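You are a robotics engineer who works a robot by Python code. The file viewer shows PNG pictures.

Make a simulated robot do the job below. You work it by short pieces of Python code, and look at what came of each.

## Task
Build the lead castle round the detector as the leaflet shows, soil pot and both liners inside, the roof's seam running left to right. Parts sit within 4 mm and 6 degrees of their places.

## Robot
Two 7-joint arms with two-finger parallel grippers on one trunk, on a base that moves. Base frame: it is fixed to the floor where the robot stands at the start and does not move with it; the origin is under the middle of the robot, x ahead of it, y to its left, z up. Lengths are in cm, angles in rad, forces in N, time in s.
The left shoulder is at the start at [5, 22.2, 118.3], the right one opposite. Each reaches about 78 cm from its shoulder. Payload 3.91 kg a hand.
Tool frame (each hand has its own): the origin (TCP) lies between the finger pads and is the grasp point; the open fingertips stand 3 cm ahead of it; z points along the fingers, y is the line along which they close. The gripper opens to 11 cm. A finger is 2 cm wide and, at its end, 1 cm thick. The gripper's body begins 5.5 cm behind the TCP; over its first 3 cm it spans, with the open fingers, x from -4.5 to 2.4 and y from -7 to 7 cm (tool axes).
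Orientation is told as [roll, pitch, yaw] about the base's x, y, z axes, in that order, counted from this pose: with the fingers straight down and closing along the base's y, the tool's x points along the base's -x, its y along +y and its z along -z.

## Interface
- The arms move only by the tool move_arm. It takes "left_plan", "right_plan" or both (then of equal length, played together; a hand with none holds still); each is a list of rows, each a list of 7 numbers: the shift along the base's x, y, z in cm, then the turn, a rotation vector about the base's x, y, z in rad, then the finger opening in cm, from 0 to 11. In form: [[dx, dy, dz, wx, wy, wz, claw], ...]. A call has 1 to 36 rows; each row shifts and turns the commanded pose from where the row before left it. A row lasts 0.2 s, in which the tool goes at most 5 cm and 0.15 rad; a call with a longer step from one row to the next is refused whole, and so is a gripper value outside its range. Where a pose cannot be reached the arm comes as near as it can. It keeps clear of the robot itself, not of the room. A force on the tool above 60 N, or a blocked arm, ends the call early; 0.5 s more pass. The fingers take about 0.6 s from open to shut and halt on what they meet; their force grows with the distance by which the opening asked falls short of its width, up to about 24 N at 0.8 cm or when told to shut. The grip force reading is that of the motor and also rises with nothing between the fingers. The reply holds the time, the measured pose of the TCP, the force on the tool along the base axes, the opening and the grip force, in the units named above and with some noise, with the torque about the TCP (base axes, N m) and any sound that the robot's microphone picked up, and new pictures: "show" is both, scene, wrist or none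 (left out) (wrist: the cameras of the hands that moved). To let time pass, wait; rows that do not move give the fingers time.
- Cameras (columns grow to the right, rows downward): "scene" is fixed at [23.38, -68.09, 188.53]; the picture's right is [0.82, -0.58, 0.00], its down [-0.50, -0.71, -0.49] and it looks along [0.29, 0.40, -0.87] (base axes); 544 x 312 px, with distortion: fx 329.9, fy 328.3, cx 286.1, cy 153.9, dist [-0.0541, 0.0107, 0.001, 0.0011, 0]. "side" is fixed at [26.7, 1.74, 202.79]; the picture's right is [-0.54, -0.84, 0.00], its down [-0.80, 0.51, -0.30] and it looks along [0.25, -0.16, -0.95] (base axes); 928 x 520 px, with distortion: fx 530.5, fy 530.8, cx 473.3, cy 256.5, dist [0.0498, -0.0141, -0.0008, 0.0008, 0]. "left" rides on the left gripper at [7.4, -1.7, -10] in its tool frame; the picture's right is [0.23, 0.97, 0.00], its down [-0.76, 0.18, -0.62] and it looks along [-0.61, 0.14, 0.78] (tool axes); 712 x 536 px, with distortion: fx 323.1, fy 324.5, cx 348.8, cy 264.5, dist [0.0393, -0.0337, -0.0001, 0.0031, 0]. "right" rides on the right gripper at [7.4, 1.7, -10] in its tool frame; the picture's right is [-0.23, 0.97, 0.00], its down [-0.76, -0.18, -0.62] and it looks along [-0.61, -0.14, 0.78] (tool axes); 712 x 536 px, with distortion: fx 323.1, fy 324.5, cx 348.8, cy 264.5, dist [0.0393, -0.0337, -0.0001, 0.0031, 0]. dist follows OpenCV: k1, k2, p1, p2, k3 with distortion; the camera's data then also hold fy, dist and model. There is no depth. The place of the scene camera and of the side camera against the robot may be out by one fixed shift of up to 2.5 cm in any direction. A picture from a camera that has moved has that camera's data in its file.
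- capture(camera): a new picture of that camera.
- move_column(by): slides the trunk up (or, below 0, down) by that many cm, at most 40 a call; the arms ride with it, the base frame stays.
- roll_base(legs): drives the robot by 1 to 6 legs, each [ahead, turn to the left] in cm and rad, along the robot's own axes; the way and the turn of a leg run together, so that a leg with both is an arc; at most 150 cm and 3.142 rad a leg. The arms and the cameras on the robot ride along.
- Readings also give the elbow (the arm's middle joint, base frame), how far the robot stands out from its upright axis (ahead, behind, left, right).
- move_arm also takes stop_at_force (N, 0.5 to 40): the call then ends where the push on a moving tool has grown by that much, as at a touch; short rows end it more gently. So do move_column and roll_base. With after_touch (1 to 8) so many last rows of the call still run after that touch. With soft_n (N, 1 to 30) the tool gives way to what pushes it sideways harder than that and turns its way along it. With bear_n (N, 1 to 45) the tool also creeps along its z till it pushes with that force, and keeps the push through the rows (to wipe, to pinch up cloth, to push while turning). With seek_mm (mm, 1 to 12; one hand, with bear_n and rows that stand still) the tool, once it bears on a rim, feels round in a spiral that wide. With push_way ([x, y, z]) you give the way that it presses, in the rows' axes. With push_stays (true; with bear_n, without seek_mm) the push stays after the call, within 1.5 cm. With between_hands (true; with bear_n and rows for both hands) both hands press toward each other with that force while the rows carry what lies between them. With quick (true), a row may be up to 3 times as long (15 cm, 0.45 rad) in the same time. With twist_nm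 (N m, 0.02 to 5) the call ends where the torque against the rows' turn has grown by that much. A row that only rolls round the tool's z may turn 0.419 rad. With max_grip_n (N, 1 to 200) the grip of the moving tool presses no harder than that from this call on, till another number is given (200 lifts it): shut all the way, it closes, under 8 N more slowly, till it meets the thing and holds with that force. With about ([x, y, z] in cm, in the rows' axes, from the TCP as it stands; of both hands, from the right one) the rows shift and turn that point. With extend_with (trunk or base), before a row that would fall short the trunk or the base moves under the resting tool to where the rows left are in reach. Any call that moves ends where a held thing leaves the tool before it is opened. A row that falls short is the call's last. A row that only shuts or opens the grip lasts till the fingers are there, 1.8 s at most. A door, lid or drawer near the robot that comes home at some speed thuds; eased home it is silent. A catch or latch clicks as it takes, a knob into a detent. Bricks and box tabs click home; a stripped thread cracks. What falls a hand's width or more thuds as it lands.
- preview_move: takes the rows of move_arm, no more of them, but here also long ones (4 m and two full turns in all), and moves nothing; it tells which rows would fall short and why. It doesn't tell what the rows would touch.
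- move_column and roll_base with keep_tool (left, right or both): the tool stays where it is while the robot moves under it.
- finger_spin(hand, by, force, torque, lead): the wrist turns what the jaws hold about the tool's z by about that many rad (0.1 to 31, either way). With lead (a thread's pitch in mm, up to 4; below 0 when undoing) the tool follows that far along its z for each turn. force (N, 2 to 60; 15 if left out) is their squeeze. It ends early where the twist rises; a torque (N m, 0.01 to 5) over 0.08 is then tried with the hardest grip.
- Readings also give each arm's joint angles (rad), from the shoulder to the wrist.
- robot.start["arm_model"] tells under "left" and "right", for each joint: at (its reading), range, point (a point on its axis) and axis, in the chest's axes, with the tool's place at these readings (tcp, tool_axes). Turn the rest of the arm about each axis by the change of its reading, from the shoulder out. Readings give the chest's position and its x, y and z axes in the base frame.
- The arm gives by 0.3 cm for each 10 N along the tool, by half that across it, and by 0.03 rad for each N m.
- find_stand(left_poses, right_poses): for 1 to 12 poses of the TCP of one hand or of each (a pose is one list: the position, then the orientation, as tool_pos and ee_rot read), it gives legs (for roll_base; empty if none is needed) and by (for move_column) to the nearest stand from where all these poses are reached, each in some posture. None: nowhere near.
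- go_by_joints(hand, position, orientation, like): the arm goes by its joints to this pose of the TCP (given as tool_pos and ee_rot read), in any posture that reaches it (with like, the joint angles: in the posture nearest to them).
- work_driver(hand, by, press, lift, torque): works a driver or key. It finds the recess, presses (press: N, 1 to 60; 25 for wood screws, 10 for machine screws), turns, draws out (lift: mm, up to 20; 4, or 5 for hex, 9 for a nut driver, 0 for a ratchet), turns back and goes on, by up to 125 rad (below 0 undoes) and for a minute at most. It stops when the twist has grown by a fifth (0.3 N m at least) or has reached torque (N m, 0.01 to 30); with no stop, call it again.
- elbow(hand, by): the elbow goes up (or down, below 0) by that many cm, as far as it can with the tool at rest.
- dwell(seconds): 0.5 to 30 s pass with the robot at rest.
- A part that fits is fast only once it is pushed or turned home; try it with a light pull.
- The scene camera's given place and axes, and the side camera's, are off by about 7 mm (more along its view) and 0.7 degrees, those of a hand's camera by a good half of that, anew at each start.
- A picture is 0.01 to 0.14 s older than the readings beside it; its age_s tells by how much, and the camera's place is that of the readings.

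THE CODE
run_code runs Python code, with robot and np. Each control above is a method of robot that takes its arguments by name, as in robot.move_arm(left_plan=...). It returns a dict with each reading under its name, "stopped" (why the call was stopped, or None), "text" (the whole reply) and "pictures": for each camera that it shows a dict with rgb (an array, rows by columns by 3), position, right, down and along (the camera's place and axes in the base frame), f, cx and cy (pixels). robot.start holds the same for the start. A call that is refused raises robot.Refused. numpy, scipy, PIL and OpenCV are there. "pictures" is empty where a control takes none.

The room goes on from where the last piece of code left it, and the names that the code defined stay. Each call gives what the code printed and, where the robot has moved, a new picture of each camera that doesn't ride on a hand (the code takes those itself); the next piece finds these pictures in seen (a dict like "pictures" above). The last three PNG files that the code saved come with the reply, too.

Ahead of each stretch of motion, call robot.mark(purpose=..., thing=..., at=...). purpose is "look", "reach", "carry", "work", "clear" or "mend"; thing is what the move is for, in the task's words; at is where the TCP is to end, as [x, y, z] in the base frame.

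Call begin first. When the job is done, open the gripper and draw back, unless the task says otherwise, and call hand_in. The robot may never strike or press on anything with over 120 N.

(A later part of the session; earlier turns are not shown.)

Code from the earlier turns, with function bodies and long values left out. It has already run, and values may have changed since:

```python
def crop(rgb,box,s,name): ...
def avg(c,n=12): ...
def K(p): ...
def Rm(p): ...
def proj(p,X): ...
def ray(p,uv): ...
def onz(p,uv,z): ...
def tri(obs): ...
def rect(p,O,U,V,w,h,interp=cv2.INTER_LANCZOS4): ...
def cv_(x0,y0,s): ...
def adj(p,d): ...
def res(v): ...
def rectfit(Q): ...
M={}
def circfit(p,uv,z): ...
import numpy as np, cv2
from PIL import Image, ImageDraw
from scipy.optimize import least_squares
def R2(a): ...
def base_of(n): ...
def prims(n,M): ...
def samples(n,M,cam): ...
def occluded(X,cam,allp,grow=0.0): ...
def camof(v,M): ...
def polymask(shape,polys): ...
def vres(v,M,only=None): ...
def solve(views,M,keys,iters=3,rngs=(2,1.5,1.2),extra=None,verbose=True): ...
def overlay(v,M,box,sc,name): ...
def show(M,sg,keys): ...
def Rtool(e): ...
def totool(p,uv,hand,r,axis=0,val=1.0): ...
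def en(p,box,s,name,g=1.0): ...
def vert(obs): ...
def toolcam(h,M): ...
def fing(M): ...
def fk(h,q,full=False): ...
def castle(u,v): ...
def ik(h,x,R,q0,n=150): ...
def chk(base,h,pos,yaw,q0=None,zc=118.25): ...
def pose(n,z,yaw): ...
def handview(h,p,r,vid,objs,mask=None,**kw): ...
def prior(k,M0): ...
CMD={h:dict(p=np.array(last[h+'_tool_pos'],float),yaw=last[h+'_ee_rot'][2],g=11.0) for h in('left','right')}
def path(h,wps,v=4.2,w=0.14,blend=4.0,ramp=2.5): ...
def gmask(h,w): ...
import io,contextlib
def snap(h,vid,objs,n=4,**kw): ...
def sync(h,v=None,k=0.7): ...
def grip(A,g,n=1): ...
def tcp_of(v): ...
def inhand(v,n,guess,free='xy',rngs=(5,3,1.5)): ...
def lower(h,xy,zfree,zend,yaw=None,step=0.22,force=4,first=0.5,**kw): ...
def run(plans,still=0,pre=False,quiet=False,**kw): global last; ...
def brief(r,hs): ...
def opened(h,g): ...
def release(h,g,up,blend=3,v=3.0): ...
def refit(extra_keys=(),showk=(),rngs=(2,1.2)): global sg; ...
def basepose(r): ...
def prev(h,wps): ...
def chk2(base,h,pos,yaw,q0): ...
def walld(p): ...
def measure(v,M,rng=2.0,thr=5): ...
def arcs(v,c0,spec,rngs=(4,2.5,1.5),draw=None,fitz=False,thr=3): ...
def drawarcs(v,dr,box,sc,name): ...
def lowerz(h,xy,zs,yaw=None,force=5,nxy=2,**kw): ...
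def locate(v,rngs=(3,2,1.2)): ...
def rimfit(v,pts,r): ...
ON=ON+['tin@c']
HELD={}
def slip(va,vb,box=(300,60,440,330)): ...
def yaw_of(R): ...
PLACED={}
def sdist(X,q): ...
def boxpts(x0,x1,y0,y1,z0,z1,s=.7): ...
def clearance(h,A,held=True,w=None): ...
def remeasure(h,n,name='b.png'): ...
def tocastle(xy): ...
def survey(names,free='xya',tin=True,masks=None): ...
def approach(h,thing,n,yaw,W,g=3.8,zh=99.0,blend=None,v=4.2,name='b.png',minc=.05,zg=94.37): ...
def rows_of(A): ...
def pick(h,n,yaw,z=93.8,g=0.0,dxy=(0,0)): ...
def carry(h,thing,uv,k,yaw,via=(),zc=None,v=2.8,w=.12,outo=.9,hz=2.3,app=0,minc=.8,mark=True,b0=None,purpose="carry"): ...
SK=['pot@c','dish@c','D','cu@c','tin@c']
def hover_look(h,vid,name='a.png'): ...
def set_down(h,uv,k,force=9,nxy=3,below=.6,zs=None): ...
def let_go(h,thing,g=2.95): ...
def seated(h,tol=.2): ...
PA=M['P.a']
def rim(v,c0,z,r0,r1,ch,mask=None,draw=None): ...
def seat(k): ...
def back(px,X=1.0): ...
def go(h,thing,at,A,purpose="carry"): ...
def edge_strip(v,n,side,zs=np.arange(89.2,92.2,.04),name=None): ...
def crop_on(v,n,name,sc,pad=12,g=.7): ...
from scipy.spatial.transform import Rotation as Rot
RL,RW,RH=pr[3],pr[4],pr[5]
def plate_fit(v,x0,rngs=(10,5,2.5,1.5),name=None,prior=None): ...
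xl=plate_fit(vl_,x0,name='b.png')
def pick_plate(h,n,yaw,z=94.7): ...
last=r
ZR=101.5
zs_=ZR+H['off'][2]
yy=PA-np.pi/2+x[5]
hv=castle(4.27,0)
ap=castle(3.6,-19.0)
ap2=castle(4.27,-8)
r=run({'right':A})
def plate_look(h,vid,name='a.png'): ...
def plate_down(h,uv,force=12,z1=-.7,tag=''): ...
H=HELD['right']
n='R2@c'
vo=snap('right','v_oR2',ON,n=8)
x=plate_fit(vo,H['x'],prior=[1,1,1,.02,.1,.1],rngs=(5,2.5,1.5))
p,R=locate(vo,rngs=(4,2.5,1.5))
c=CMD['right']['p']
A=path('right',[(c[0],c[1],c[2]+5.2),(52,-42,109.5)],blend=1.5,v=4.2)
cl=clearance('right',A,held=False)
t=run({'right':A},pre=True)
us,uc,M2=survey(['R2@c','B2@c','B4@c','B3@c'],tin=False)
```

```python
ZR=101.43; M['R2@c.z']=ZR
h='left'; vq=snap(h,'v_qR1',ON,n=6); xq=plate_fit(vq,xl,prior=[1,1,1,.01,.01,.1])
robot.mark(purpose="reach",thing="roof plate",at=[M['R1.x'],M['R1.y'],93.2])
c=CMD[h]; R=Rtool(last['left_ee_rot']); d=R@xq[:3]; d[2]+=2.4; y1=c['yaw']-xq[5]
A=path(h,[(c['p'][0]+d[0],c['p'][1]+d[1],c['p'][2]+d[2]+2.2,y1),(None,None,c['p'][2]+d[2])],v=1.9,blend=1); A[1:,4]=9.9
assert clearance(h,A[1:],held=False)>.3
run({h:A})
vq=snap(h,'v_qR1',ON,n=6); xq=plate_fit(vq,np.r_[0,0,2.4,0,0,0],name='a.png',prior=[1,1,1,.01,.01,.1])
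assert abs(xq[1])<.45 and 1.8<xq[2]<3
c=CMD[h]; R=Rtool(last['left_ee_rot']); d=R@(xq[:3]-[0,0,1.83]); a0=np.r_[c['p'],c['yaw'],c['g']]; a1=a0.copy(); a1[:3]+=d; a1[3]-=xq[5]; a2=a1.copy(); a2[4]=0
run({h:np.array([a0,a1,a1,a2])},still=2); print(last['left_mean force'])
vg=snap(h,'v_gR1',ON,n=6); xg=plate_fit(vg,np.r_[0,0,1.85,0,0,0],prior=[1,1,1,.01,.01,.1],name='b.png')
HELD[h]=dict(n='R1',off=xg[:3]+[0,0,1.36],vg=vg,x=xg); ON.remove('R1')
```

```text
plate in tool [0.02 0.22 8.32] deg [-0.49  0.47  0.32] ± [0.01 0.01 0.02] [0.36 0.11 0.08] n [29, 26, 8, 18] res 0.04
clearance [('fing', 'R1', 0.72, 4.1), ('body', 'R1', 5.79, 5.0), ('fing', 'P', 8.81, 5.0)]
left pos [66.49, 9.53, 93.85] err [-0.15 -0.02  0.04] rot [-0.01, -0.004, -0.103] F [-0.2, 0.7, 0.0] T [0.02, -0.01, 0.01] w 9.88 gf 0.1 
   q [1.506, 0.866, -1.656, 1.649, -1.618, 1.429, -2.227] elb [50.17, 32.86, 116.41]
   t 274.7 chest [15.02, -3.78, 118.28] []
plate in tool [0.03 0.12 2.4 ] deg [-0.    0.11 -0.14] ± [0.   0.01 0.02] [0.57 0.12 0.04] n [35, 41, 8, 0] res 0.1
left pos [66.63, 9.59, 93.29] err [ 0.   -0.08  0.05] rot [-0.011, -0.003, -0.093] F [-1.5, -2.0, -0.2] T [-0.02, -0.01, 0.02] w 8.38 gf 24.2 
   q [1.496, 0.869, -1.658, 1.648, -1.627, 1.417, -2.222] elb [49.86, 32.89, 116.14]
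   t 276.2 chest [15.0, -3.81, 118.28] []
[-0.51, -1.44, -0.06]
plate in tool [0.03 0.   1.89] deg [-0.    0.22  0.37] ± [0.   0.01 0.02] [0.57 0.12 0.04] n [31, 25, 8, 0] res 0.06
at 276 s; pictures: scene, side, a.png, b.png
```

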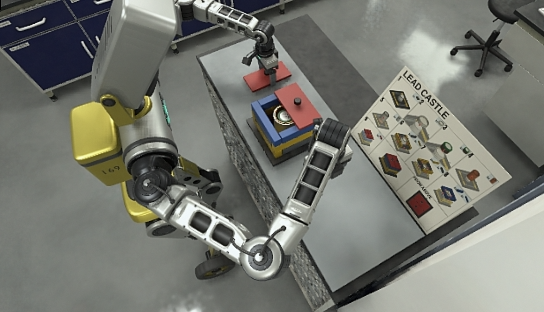

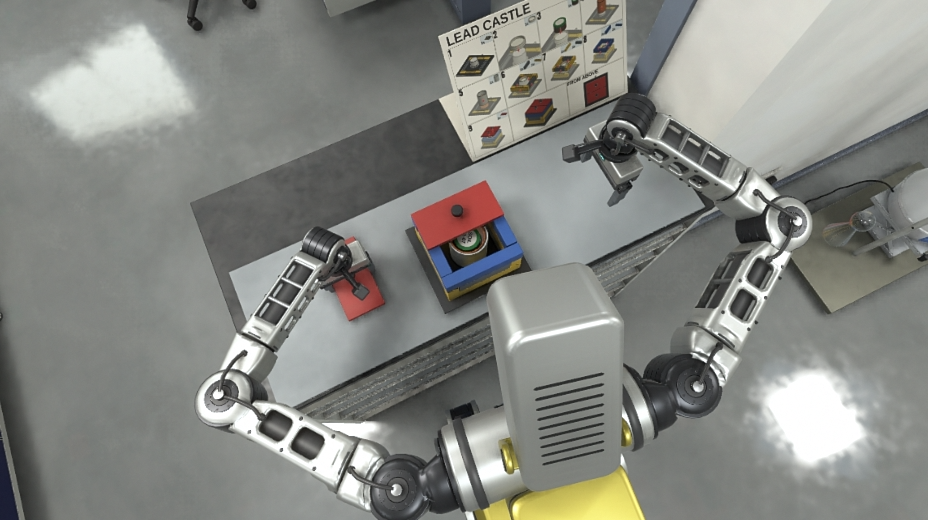

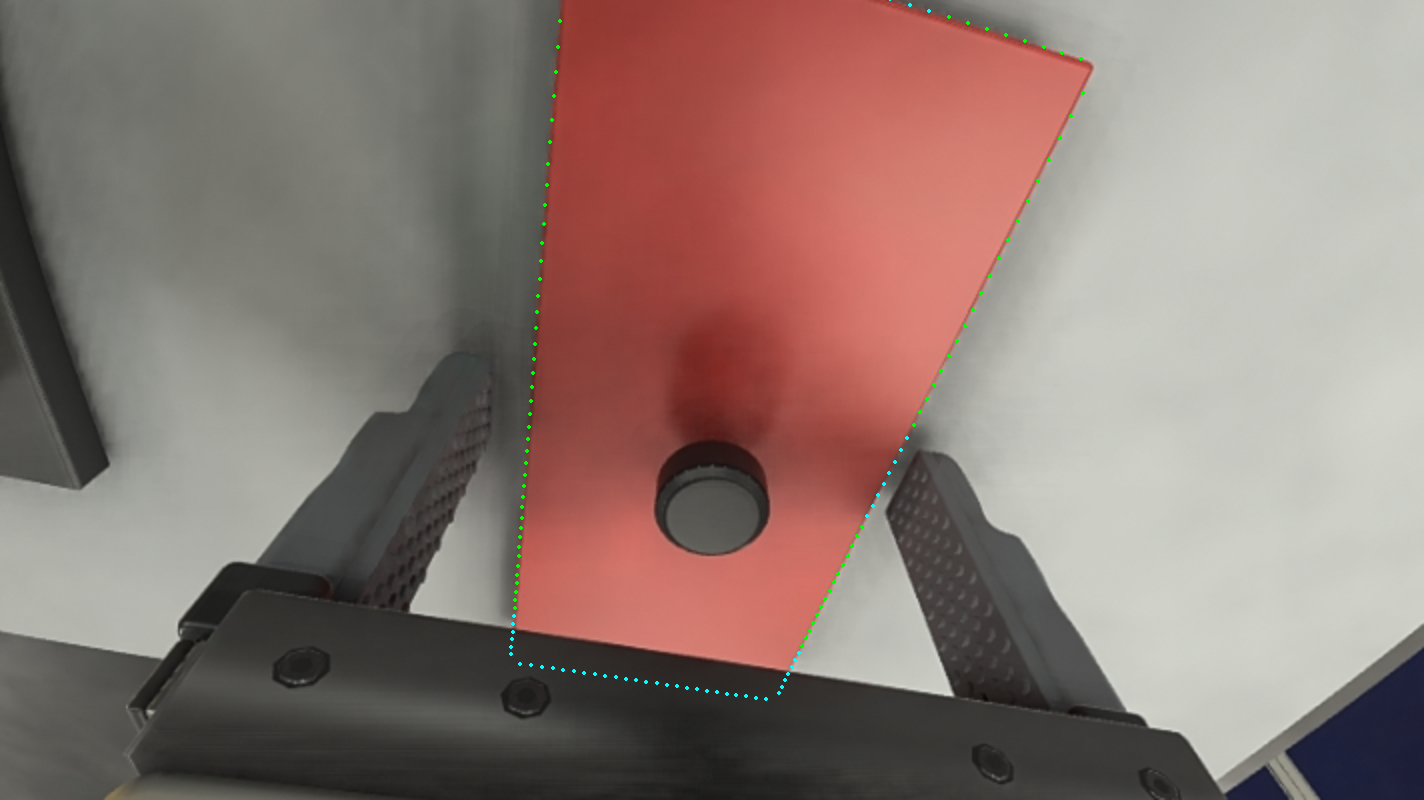

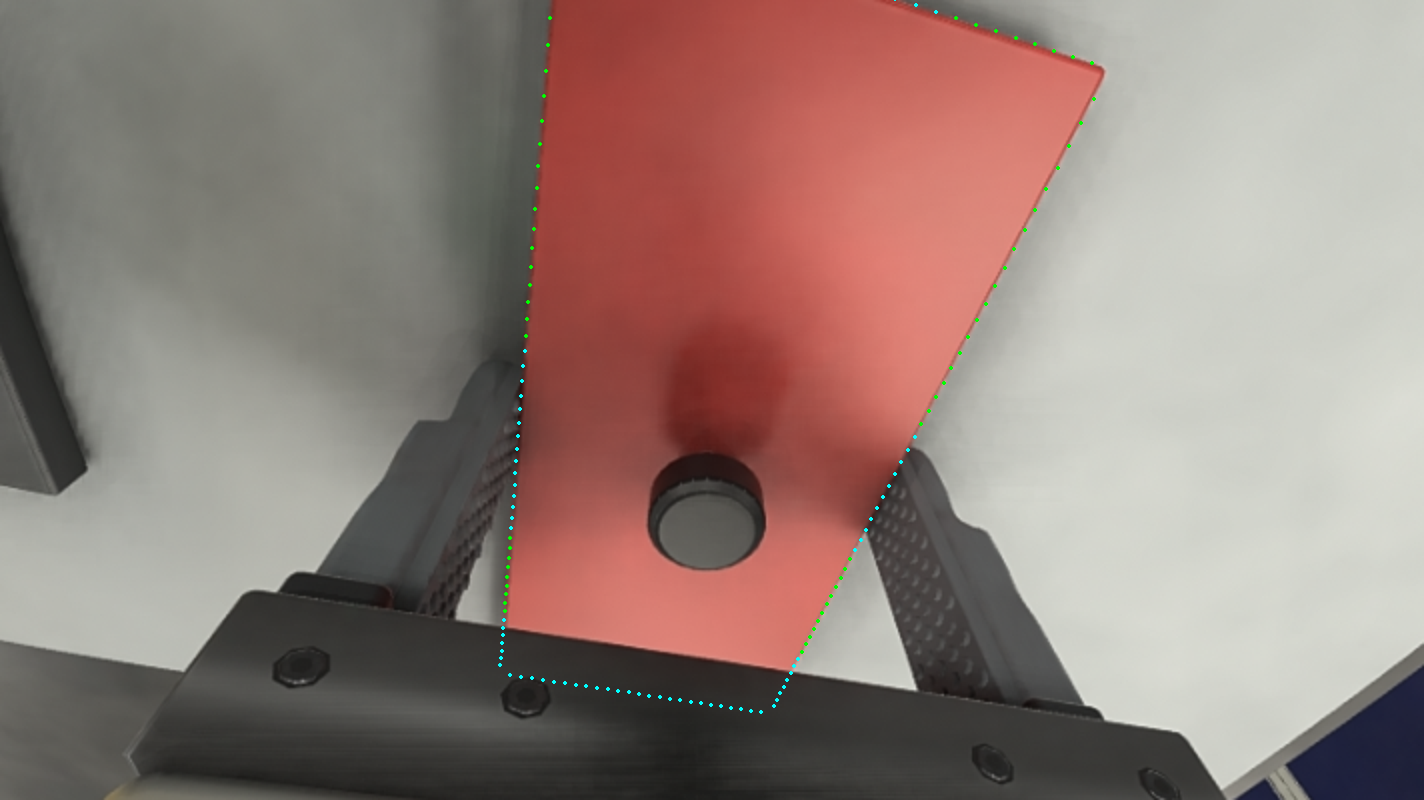

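```python
robot.mark(purpose="carry",thing="roof plate",at=[*castle(-5.5,0),105.2])
H=HELD[h]; c=CMD[h]['p']
A=path(h,[(None,None,c[2]+1.5)],v=.3,ramp=1.2); r=run({h:A},still=2); print(r['stopped'],len(A),last.get('left_mean force'))
vl=snap(h,'v_lR1',ON,n=6); x=plate_fit(vl,xg,name='b.png',prior=[1,1,1,.02,.1,.1])
assert x[2]<2.1 and last['left_mean force'][2]<-18.5 and last['left_tool_pos'][2]-x[2]>91.9
H['x']=x; H['off']=x[:3]+[0,0,1.36]; yy=PA+np.pi/2+x[5]
CMD[h]['p']=np.array(last['left_tool_pos'])*.7+CMD[h]['p']*.3
mid=castle(-1.5,23.5)
A=path(h,[(mid[0],mid[1],97.3,yy-.3)],v=1.4,w=.085,ramp=4.5); c=clearance(h,A[3:],w=8.4); t=run({h:A},pre=True); assert c>1 and 'every row' in t
r=run({h:A}); print(r['stopped'])
vl=snap(h,'v_lR1',ON,n=6); x=plate_fit(vl,x,name='b.png',prior=[1,1,1,.02,.1,.1])
```

```text
left pos [66.56, 9.46, 94.84] err [-0.07 -0.21  0.1 ] rot [-0.01, -0.001, -0.093] F [0.0, 0.4, -20.0] T [0.09, 0.01, -0.04] w 8.38 gf 23.8 
   q [1.52, 0.873, -1.642, 1.662, -1.609, 1.454, -2.217] elb [49.92, 32.98, 117.12]
   t 278.8 chest [15.03, -3.76, 118.31] []
None 7 [0.16, -0.12, -19.91]
plate in tool [0.04 0.   1.97] deg [0.02 0.   0.21] ± [0.01 0.02 0.04] [1.13 0.12 0.05] n [31, 26, 8, 0] res 0.07
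clearance [('part', 'P', 4.41, 12.4), ('body', 'R2@c', 5.15, 16.0), ('part', 'Y1@c', 5.63, 15.3), ('part', 'G1@c', 5.65, 15.3), ('body', 'B2@c', 5.69, 13.1), ('part', 'B2@c', 6.44, 16.0), ('body', 'B3@c', 6.92, 16.0)]
19 rows: every row is in reach
left pos [59.27, 8.6, 97.36] err [-0.09  0.13  0.06] rot [-0.007, -0.001, 1.162] F [0.6, -0.2, -19.3] T [0.01, 0.02, 0.0] w 8.38 gf 24.4 
   q [1.564, 0.963, -1.62, 1.988, -1.602, 1.518, -0.724] elb [48.24, 35.06, 118.01]
   t 283.0 chest [15.04, -3.83, 118.11] []
None
plate in tool [0.04 0.   2.02] deg [-0.17 -0.12  0.23] ± [0.01 0.02 0.04] [1.18 0.13 0.05] n [31, 26, 8, 0] res 0.13
at 283 s; pictures: scene, side, b.png
```

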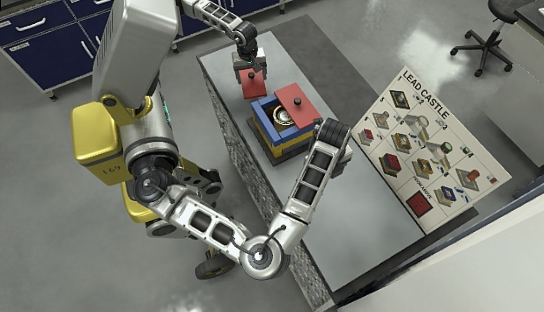

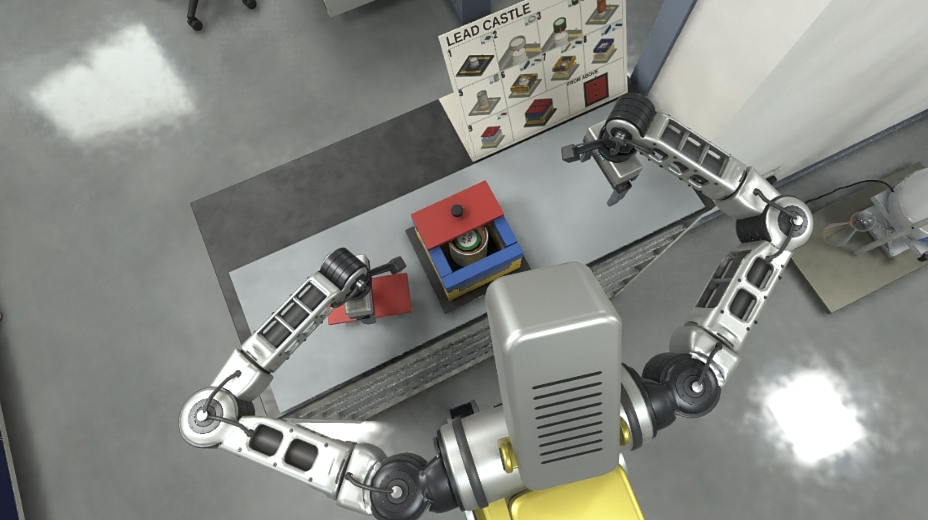

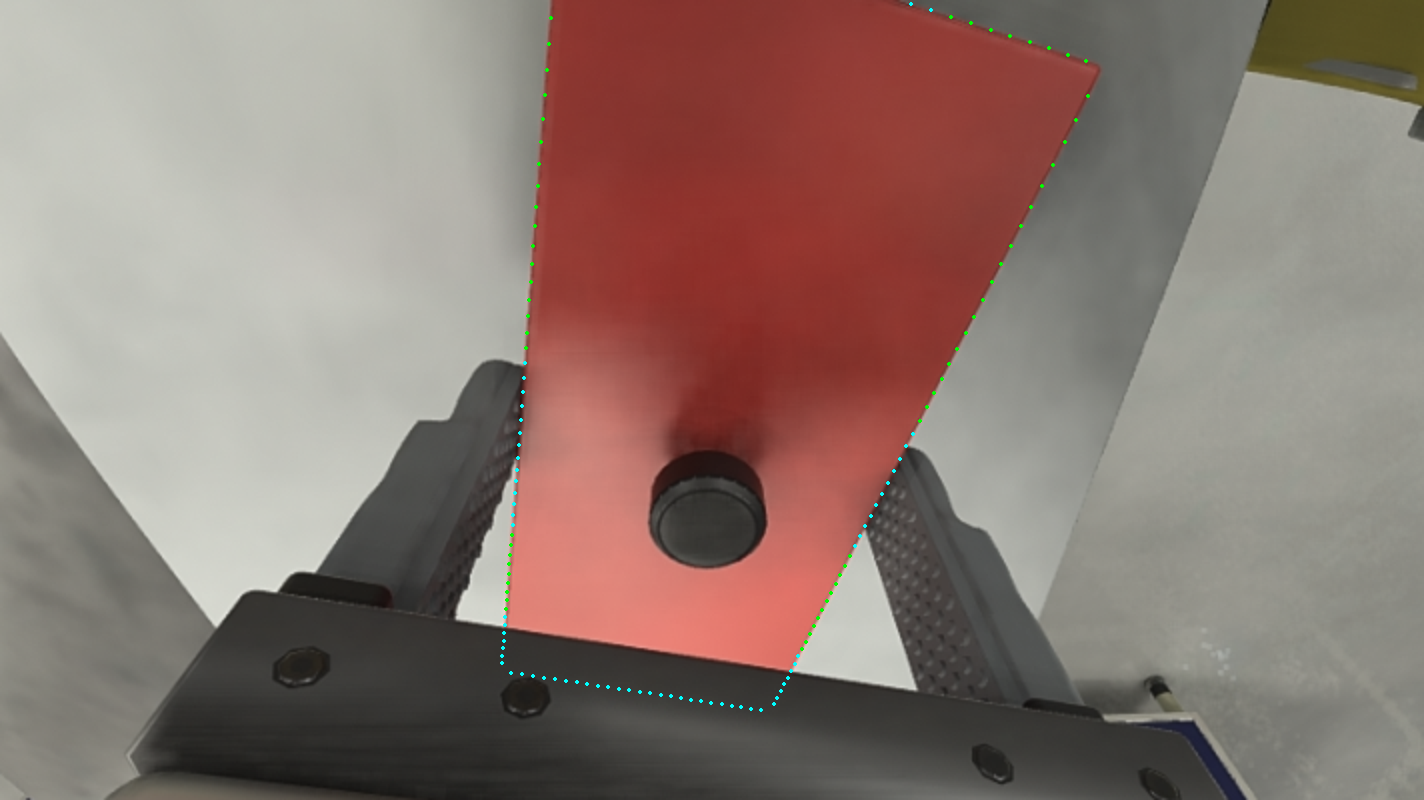

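```python
H['x']=x; H['off']=x[:3]+[0,0,1.36]; zs_=ZR+H['off'][2]; yy=PA+np.pi/2+x[5]
hv=castle(-5.62,0); ap=castle(-5.3,19.5); ap2=castle(-5.9,8)
A=path(h,[(ap[0],ap[1],zs_+1.8,yy),(ap2[0],ap2[1],zs_+1.9,yy),(hv[0],hv[1],zs_+1.5,yy)],v=1.5,w=.07,ramp=4.5,blend=[2.5,3]); c=clearance(h,A,w=8.4); t=run({h:A},pre=True); assert c>.55 and 'every row' in t
r=run({h:A}); print(r['stopped']); assert not r['stopped']
v=plate_look(h,'v_hR1')
```

```text
clearance [('fing', 'R2@c', 0.77, 24.0), ('part', 'B2@c', 1.16, 24.0), ('part', 'B3@c', 1.16, 24.0), ('part', 'B4@c', 1.16, 24.0), ('part', 'R2@c', 1.36, 10.4), ('fing', 'B2@c', 1.79, 18.7), ('fing', 'B3@c', 2.05, 24.0)]
24 rows: every row is in reach
left pos [54.0, -1.02, 107.78] err [0. 0. 0.] rot [-0.017, 0.001, 1.466] F [-0.5, 0.2, -0.5] T [0.02, 0.04, 0.0] w 4.05 gf 0.0 
   q [1.775, 0.661, -1.508, 2.002, -1.36, 1.672, -0.093] elb [52.01, 27.62, 123.1]
   t 286.2 chest [14.99, -3.67, 118.09] []
stopped in row 15 (left hand): the held thing left the tool; the commanded pose is now the measured one
Traceback (most recent call last):
  File "code128", line 4, in <module>
    r=run({h:A}); print(r['stopped']); assert not r['stopped']
                                              ^^^^^^^^^^^^^^^^
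AssertionError
at 286 s; pictures: scene, side
```

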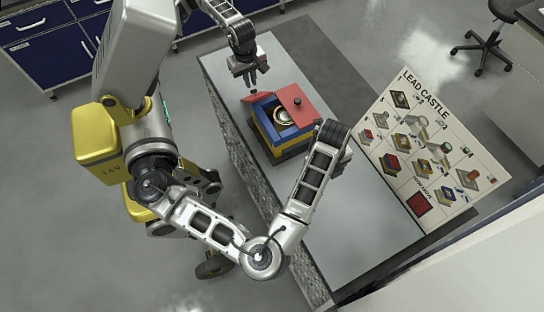

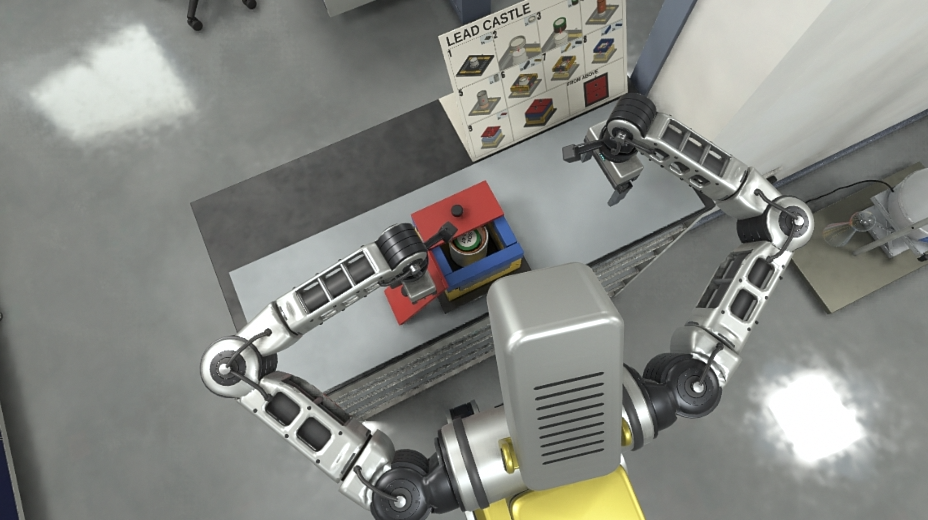

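```python
print(last['text'][-500:])
with contextlib.redirect_stdout(io.StringIO()): pl=avg('left',6); ps=avg('side',8); pc=avg('scene',8)
en(pl,(0,0,712,536),2,'a.png',.8); en(ps,(370,170,545,340),7,'b.png',.8); en(pc,(225,60,340,175),10,'c.png',.8)
```

```text
96, -1.438, 1.817, -0.962]
right_elbow: [26.69, -53.86, 121.1]
left joints allow a turn about the tool's z of: [2.793, -3.142]
trunk travel left (down, up): [-42.6, 5.6]
robot x, y, heading: [14.66, -3.84, -0.229]
stands out: [51.1, 29.3, 44.9, 52.4]
chest position: [14.99, -3.67, 118.09]
chest axes: [[0.9741, -0.2259, 0.0003], [0.2259, 0.9741, -0.0007], [-0.0002, 0.0007, 1.0]]
stops so far: 1
stopped in row 15 (left hand): the held thing left the tool; the commanded pose is now the measured one
at 286 s; pictures: a.png, b.png, c.png
```

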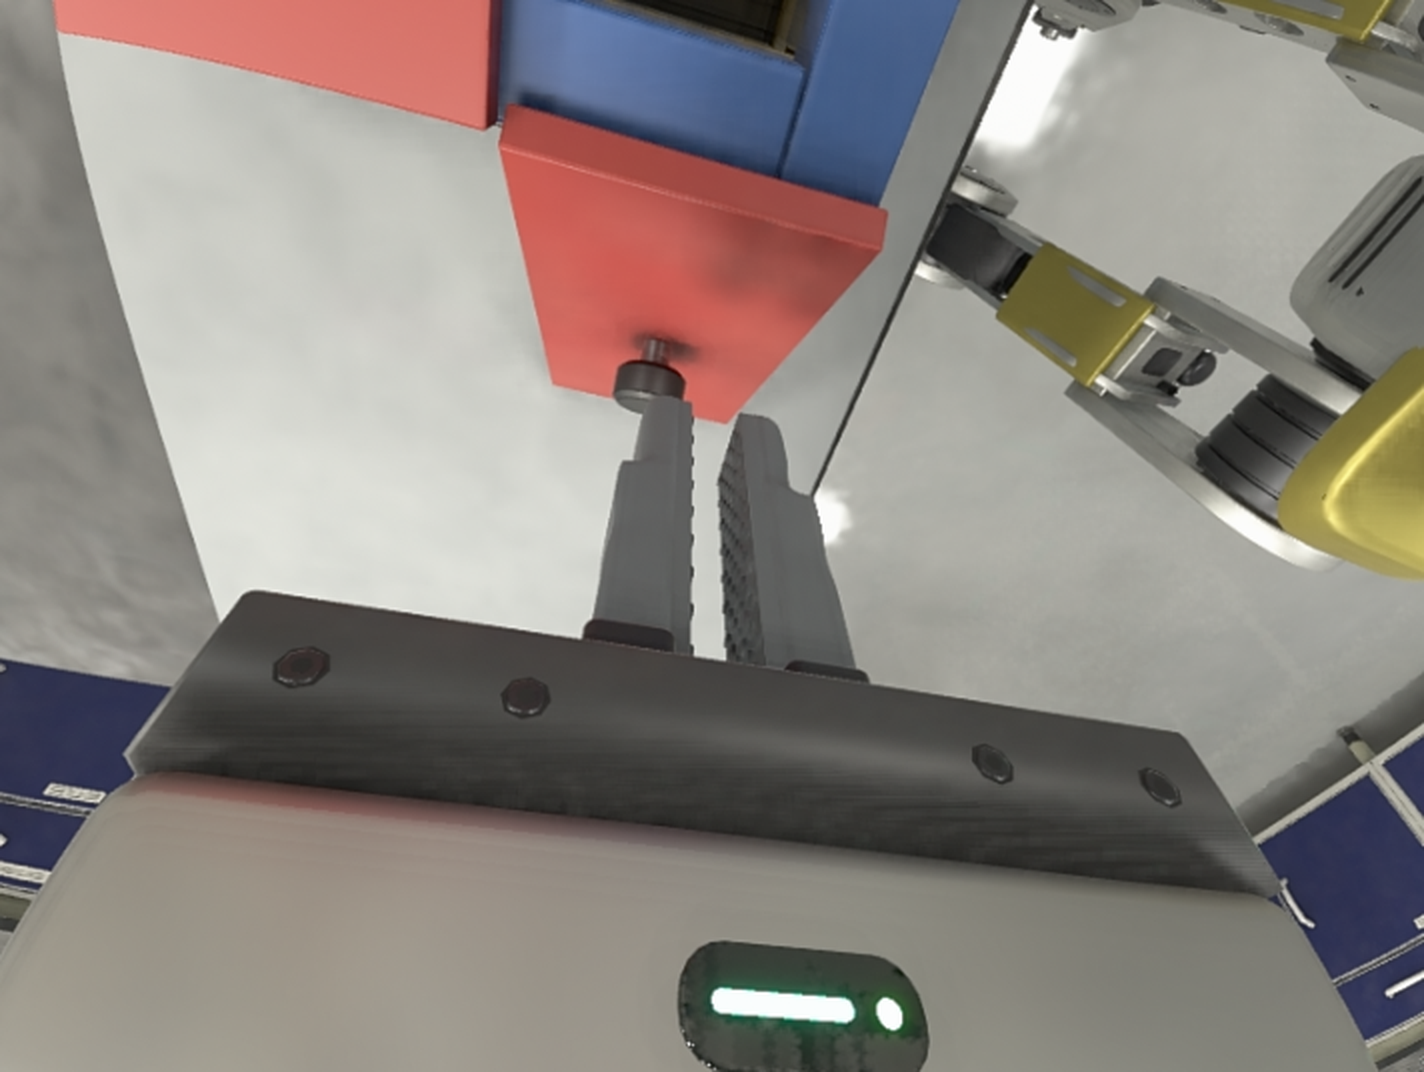

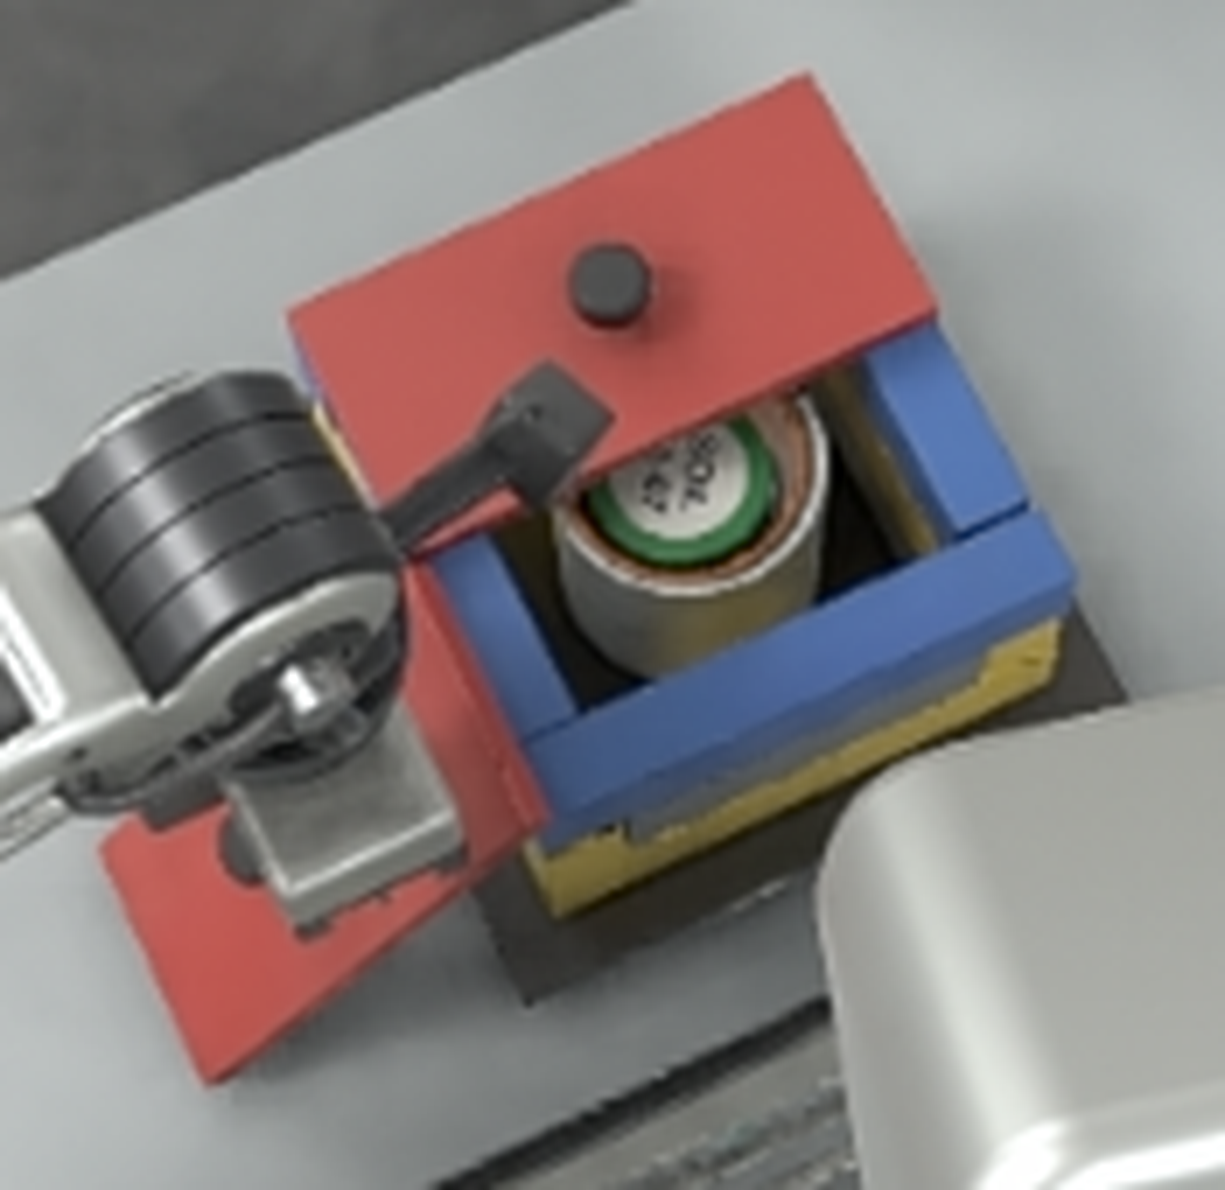

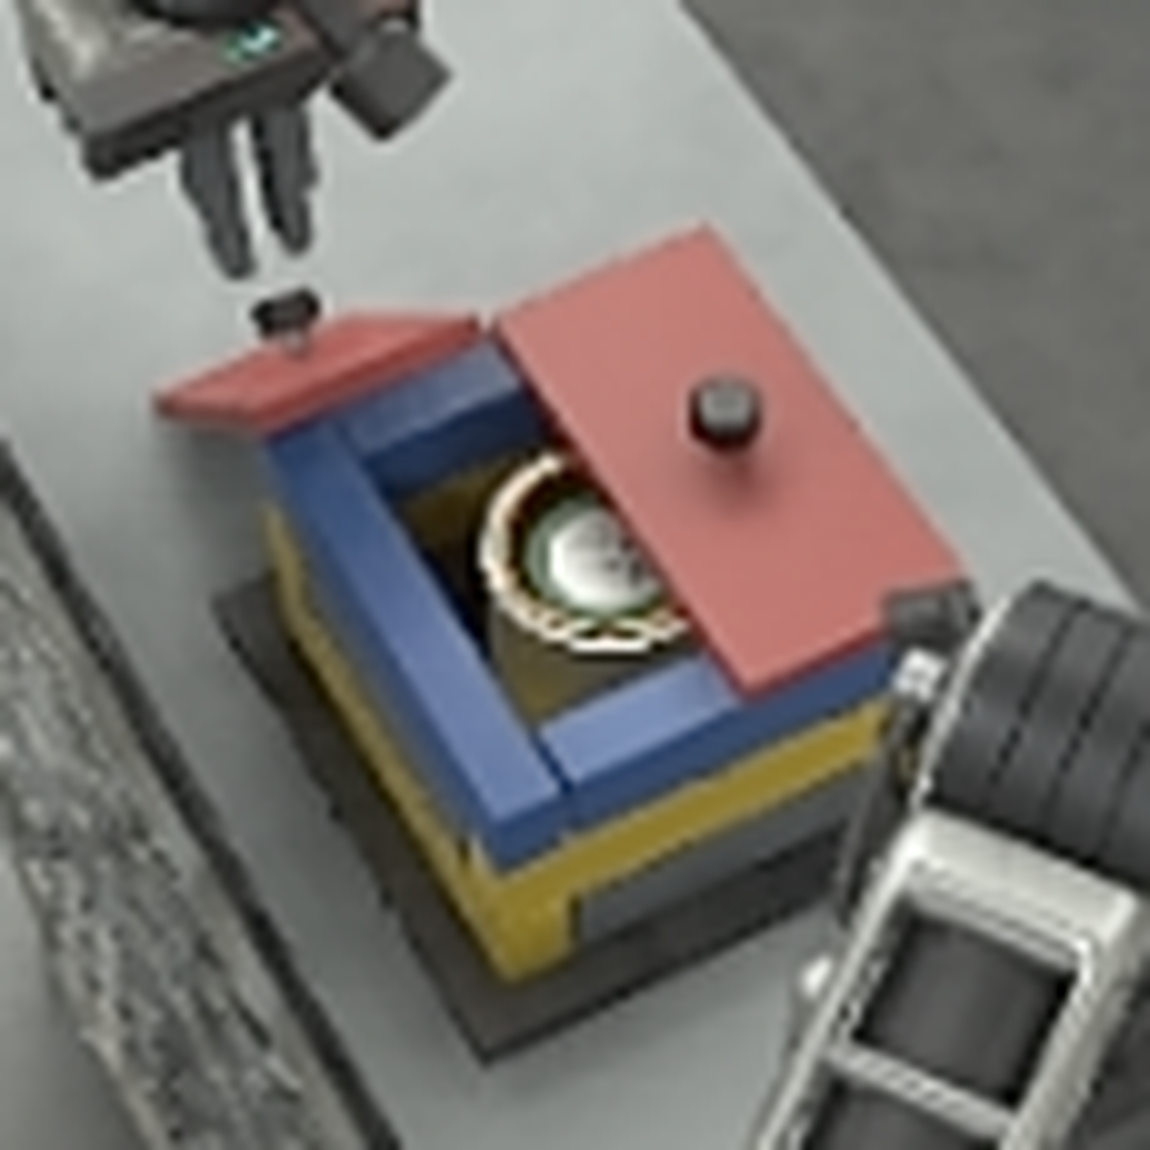

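```python
r=robot.capture(camera='left'); print({k:r[k] for k in r if k.startswith('left') or k in('t','stopped')}); print(r['text'][-200:])
last=r if 'left_tool_pos' in r else last
v=snap('left','v_fall',ON,n=6); v['skip']=SK; p,R=locate(v,rngs=(6,4,2,1.2)); print(p,R.round(3)); overlay(v,M,(0,0,712,300),2.0,'a.png'); vf=v
def fitpose(obs,x0):
    """obs: (camera dict, plate-frame point, pixel, weight)"""
    f=lambda x:np.concatenate([(proj(pc_,(x[:3]+Rot.from_rotvec(x[3:]).apply(q))[None])[0]-px)*w for pc_,q,px,w in obs])
    s=least_squares(f,x0); print('residuals',s.fun.round(1)); return s.x
# plate frame: X toward the nose (-v), Y toward the seam (+u), Z up, origin at the top face's middle
L,W=RL/2,RW/2; pcam=camof(v,M); scam=camof(dict(us,p=ps),M); hp=lambda a,b:np.array([a/2-.5,b/2-.5]); sp=lambda a,b:np.array([370+a/7-.5,170+b/7-.5])
obs=[(pcam,[L,W,0],hp(499,148),1),(pcam,[L,-W,0],hp(883,251),1),(pcam,[-L,W,0],hp(553,385),1),(pcam,[-L,-W,0],hp(729,423),1),(pcam,[L,W,-1],hp(509,103),.5),(pcam,[L,-W,-1],hp(888,212),.5),(scam,[-L,W,0],sp(99,850),1),(scam,[-L,-W,0],sp(207,1083),1)]
R0=R2(PA-np.pi/2)@Rot.from_euler('y',-.78).as_matrix()
xp=fitpose(obs,np.r_[*castle(-4.5,15),96.7,Rot.from_matrix(R0).as_rotvec()]); Rp=Rot.from_rotvec(xp[3:]).as_matrix()
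cf=lambda X:np.r_[tocastle(X[:2]),X[2]].round(2)
print('centre',cf(xp[:3]),'axes in castle frame',(R2(-PA)@Rp).T.round(3))
for nm,q in dict(nose_seam_bot=[L,W,-1],nose_out_bot=[L,-W,-1],tail_seam_bot=[-L,W,-1],tail_out_bot=[-L,-W,-1]).items(): print(nm,cf(xp[:3]+Rp@q))
M2=dict(M); u2=dict(v); nm=['B2@c','B3@c','R2@c']; u2['skip']=[n for n in ON if n not in nm]
sg=solve([u2],M2,[n+'.'+k for n in nm for k in 'xya'],rngs=(6,4,2,1.2),verbose=False)
for n in nm: print(n,(tocastle([M2[n+'.x'],M2[n+'.y']])-PLACED[n][0]).round(2),round(np.degrees(M2[n+'.a']-M[n+'.a']),2),[round(float(sg[n+'.'+k]),2) for k in 'xy'])
# change in the fixed side picture since before the fall
a=us['p']['f32'][165:315,395:545]; b=ps['f32'][165:315,395:545]; b=b*(a[5:40,120:].mean()/b[5:40,120:].mean())
Image.fromarray(np.clip(128+2.5*(b-a),0,255).astype(np.uint8)).resize((1050,1050),Image.BICUBIC).save('b.png')
```

```text
{'stopped': None}
taken
[('v_fall', 20, 0.15)]
view offset [ 0.01 -0.09 -0.02] [-0.04 -0.   -0.03]
[ 54.02  -1.14 107.74] [[-0.11 -0.99  0.01]
 [-0.99  0.11 -0.  ]
 [ 0.   -0.02 -1.  ]]
residuals [-0.1  0.2 -0.   0.3  0.3 -0.3 -0.5  0.  -0.1 -0.2  0.6 -0.9 -0.4 -0.2 -0.3  1.1]
centre [-4.32 14.49 96.79] axes in castle frame [[-0.01 -0.68  0.73]
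 [ 1.   -0.    0.01]
 [-0.    0.73  0.68]]
nose_seam_bot [ -0.18   7.96 102.34]
nose_out_bot [ -8.55   7.98 102.3 ]
tail_seam_bot [-0.09 19.55 89.92]
tail_out_bot [-8.46 19.57 89.88]
B2@c [-0.24  0.12] -1.12 [0.03, 0.04]
B3@c [-0.05  0.  ] -0.44 [0.19, 0.99]
R2@c [0.11 0.02] 0.08 [0.05, 0.01]
at 286 s; pictures: a.png, b.png
```

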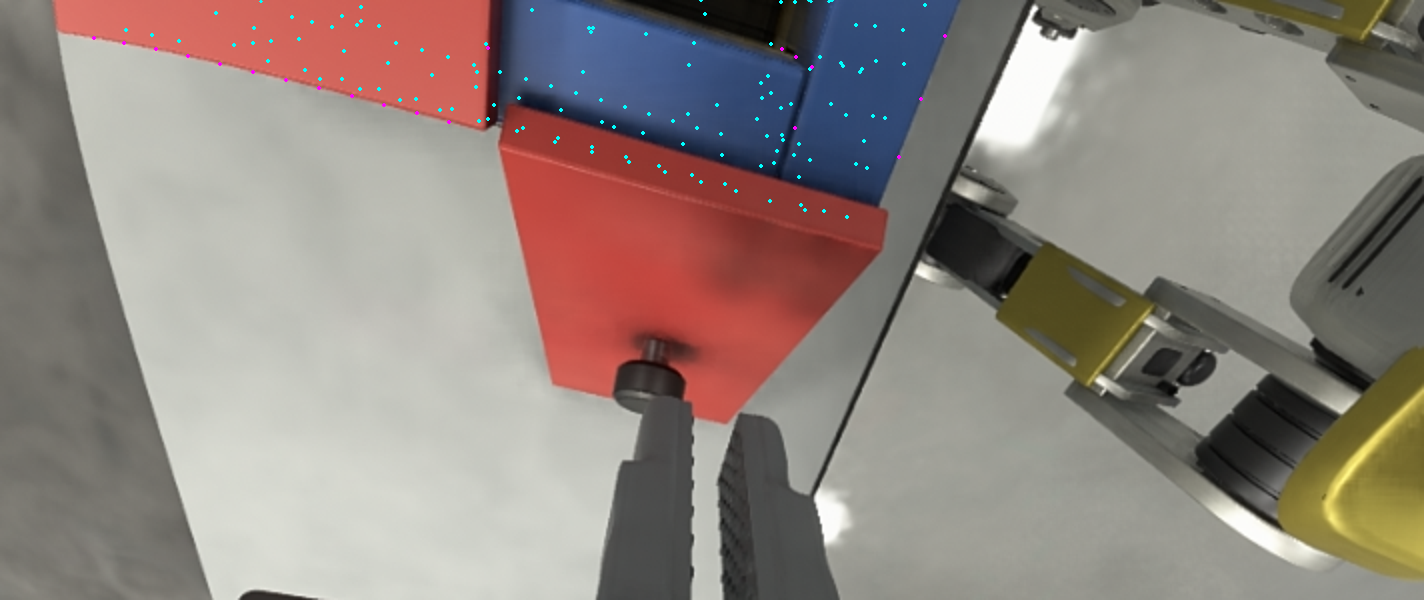

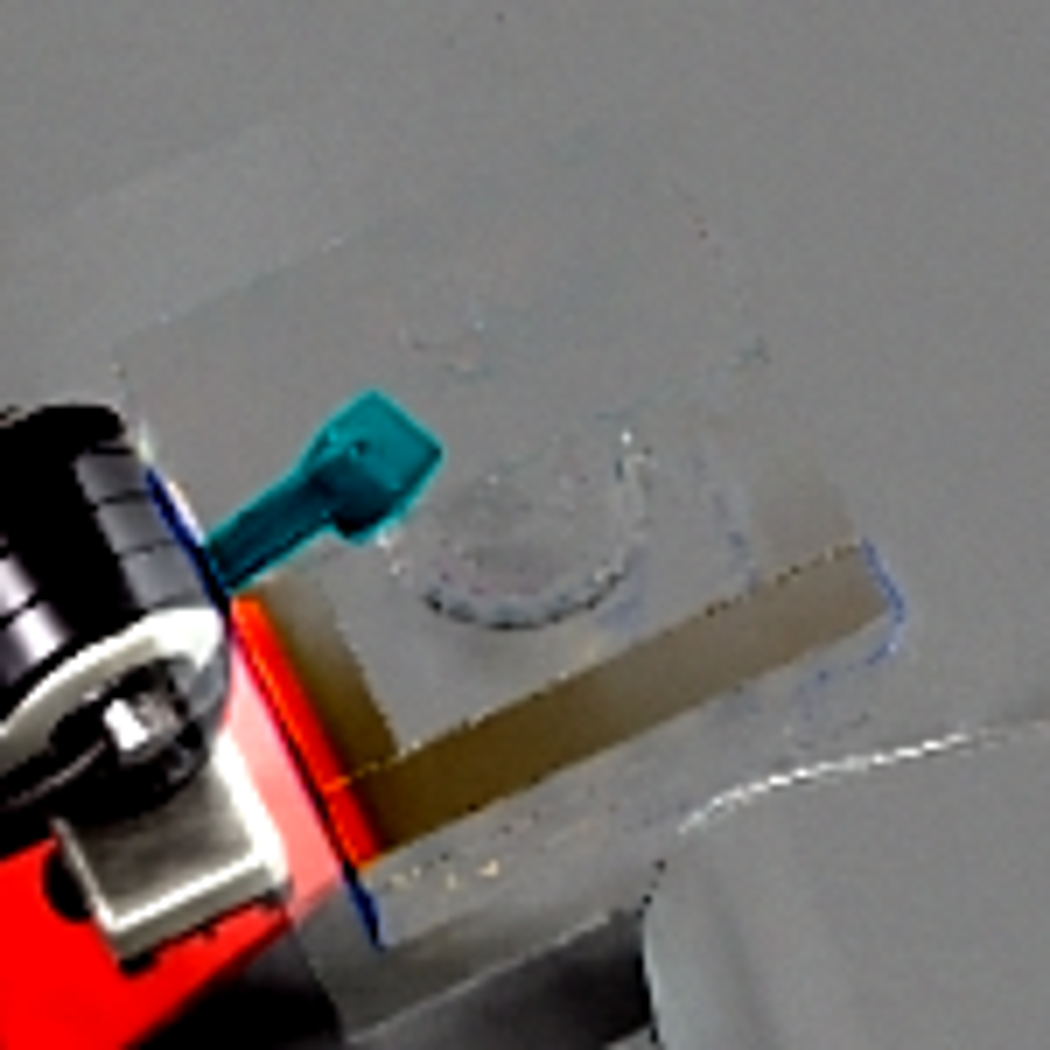

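```python
from scipy.spatial.transform import Slerp
FL=np.diag([1.,-1,-1]); G_=5.5; DZ=1.7
def rows3(Ps,Rs,gs): return [[*(Ps[i+1]-Ps[i]),*Rot.from_matrix(Rs[i+1]@Rs[i].T).as_rotvec(),float(gs[i+1])] for i in range(len(Ps)-1)]
def run3(Ps,Rs,gs,still=0,pre=False,**kw):
    global last
    rw=[[float(a) for a in q] for q in rows3(Ps,Rs,gs)]+[[0,0,0,0,0,0,float(gs[-1])]]*still
    if pre: t=robot.preview_move(left_plan=rw)['text']; print(len(rw),'rows:',t); return t
    r=robot.move_arm(left_plan=rw,**kw); last=r; R=Rtool(r['left_ee_rot'])
    print('stopped:',r['stopped'],'| pos',cf(np.array(r['left_tool_pos'])),'err',(r['left_tool_pos']-Ps[-1]).round(2),'rot err deg',np.degrees(Rot.from_matrix(Rs[-1].T@R).as_rotvec()).round(2))
    print('  F castle',(R2(-PA)@r.get('left_mean force',r['left_ft_force'])).round(1),'T',(R2(-PA)@r['left_torque']).round(2),'w',r['left_grip_width'],'q',r['left_joint angles'],'elb',r['left_elbow'],'t',r['t'],[l for l in r['text'].split('\n') if 'hear' in l or 'sound' in l])
    return r
def ease(N,ramp=3.):
    k=np.arange(N)+.5; sp=np.minimum(1,np.minimum(k+.3,N-k+.3)/ramp); return np.r_[0,np.cumsum(sp)]/sp.sum()
def hand_pts(w):
    return dict(fing=np.vstack([boxpts(-1,1,s*w/2,s*(w/2+th),z0,z1,.5) for s in(1,-1) for th,z0,z1 in((1.05,0,3),(1.5,-5.5,0))]),
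                body=np.vstack([boxpts(-4.5,2.4,-7,7,-12,-5.5,1.2),boxpts(5.4,9.8,-4,.6,-13,-8,1.2),boxpts(-5,5,-5,5,-24,-12,2)]))
def clear3(Ps,Rs,ws,plate=None):
    res={}; sc=[(n,q) for n in ON for q in prims(n,M) if q[0] in('box','cyl')]
    for i,(p,R,w) in enumerate(zip(Ps,Rs,ws)):
        for k,Q in hand_pts(w).items():
            X=p+Q@R.T; ds=[(sdist(X,q).min(),n) for n,q in sc]+[(X[:,2].min()-90,'table')]
            if plate is not None:
                Y=(X-plate[0])@plate[1]; d=np.abs(Y-[0,0,-.7])-[8.5,4.2,.7]; ds.append(((np.linalg.norm(np.maximum(d,0),axis=1)+np.minimum(d.max(1),0)).min(),'R1'))
                ds.append((np.hypot(np.maximum(np.hypot(Y[:,0],Y[:,1])-1.25,0),np.maximum(np.abs(Y[:,2]-1.1)-1.1,0)).min(),'knob'))
            for dd,n in ds:
                if dd<res.get((k,n),(9,))[0]: res[(k,n)]=(dd,i)
    print('clearance',[(k,n,round(float(dd),2),i) for (k,n),(dd,i) in sorted(res.items(),key=lambda e:e[1][0])[:6]]); return min(e[0] for e in res.values())
p0,R0=tcp_of(vf); Rg=Rp@FL; pg=xp[:3]+Rp@[-G_,0,DZ]; ppre=pg-Rg[:,2]*2.6
s=ease(9,2.2); ctrl=ppre-Rg[:,2]*4
Ps=np.array([(1-t)**2*p0+2*t*(1-t)*ctrl+t*t*ppre for t in s]); Rs=Slerp([0,1],Rot.from_matrix([R0,Rg]))(s).as_matrix(); gs=np.r_[0,np.full(9,10.0)]
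print(np.array(rows3(Ps,Rs,gs)).round(2)); clear3(Ps,Rs,[1,1,3,6,10,10,10,10,10,10],(xp[:3],Rp)); clear3([pg],[Rg],[10],(xp[:3],Rp))
# the whole later motion, only to test the reach
def plate_pose(th,s_,u):
    """th: nose-up pitch; s_: how far the nose is past the wall's outer edge; returns the top face's middle and axes"""
    R=R2(PA-np.pi/2)@Rot.from_euler('y',-th).as_matrix(); EV,EZ=8.42,101.88
    if th>=0: return np.r_[castle(u,EV),EZ]-R@[8.5-s_,0,-1.0],R
    zn=(R@[8.5,0,-1.0])[2]; zl=(R@[5.85,0,-1.4])[2]; c=np.r_[castle(u,EV-s_),0]-R@[8.5,0,-1.0]; c[2]=EZ-(min(zn,zl) if s_>3.2 else zn); return c,R
def tool_pose(th,s_,u): c,R=plate_pose(th,s_,u); return c+R@[-G_,0,DZ],R@FL
print(cf(tool_pose(np.arcsin(Rp[2,0]),.7,-4.32)[0]),cf(pg))
K_=[tool_pose(*q) for q in [(.6,1.0,-4.4),(.3,1.4,-4.55),(0,1.9,-4.7),(-.26,2.1,-4.7),(-.26,8,-5.6),(-.05,14,-5.6),(-.03,16.92,-5.6)]]
run3(np.vstack([Ps,[pg],[k[0] for k in K_]]),list(Rs)+[Rg]+[k[1] for k in K_],np.r_[gs,10,np.zeros(7)],pre=True); clear3([k[0] for k in K_],[k[1] for k in K_],[8.4]*7)
```

```text
[[ 0.25  1.03 -0.9  -0.04  0.   -0.   10.  ]
 [ 0.52  2.07 -1.91 -0.09  0.01 -0.   10.  ]
 [ 0.53  2.07 -2.12 -0.11  0.01 -0.   10.  ]
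 [ 0.42  1.57 -1.88 -0.11  0.01 -0.   10.  ]
 [ 0.32  1.06 -1.63 -0.11  0.01 -0.   10.  ]
 [ 0.21  0.56 -1.39 -0.11  0.01 -0.   10.  ]
 [ 0.1   0.06 -1.15 -0.11  0.01 -0.   10.  ]
 [-0.   -0.33 -0.76 -0.09  0.01 -0.   10.  ]
 [-0.02 -0.25 -0.29 -0.04  0.   -0.   10.  ]]
clearance [('fing', 'R1', 1.53, 9), ('fing', 'knob', 2.26, 3), ('fing', 'table', 2.9, 9), ('fing', 'B3@c', 4.87, 0), ('fing', 'B2@c', 4.91, 0), ('fing', 'R2@c', 6.08, 0)]
clearance [('fing', 'R1', 0.8, 0), ('fing', 'table', 1.13, 0), ('body', 'table', 4.36, 0), ('body', 'knob', 5.35, 0), ('fing', 'knob', 5.48, 0), ('fing', 'P', 6.27, 0)]
[-4.32 19.47 94.  ] [-4.29 19.49 93.93]
17 rows: every row is in reach
clearance [('fing', 'R2@c', 0.5, 5), ('fing', 'B2@c', 0.57, 6), ('fing', 'B3@c', 1.43, 6), ('fing', 'tin@c', 1.94, 6), ('fing', 'cu@c', 2.16, 6), ('fing', 'pot@c', 3.5, 6)]
at 286 s; pictures: scene, side
```

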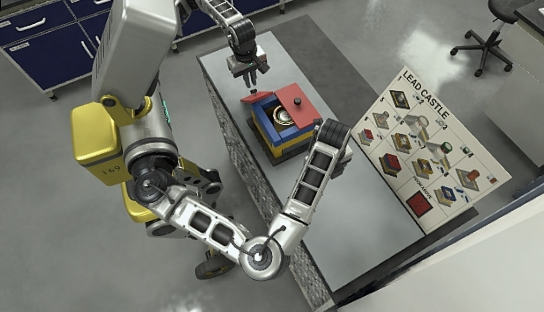

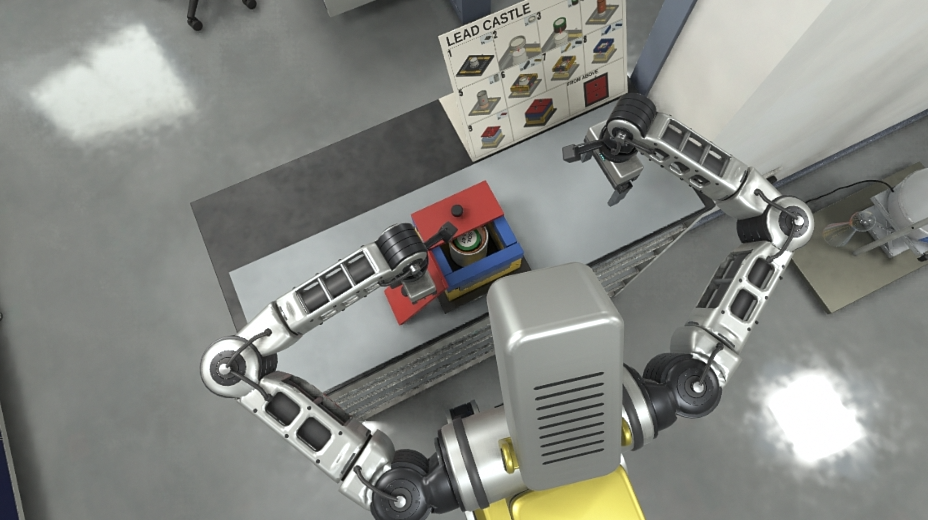

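```python
robot.mark(purpose="mend",thing="roof plate",at=list(pg))
r=run3(Ps,Rs,gs); assert not r['stopped']
vq=snap('left','v_qR1b',ON,n=6); xq=plate_fit(vq,np.r_[G_,0,DZ+2.6,0,0,0],rngs=(14,7,3,1.5),name='a.png',prior=[1,1,1,.02,.05,.05])
```

```text
stopped: None | pos [-4.35 21.48 95.72] err [-0.04  0.09  0.01] rot err deg [ 0.3  -0.12 -0.18]
  F castle [ 0.7 -0.   0. ] T [ 0.03 -0.01 -0.02] w 9.96 q [1.183, 1.316, -1.464, 2.023, -1.07, 0.838, -1.073] elb [39.66, 42.12, 114.89] t 288.6 []
plate in tool [ 5.6  -0.07  4.37] deg [-0.45  0.29 -0.05] ± [0.02 0.01 0.02] [0.27 0.23 0.08] n [36, 30, 0, 25] res 0.1
at 289 s; pictures: scene, side, a.png
```

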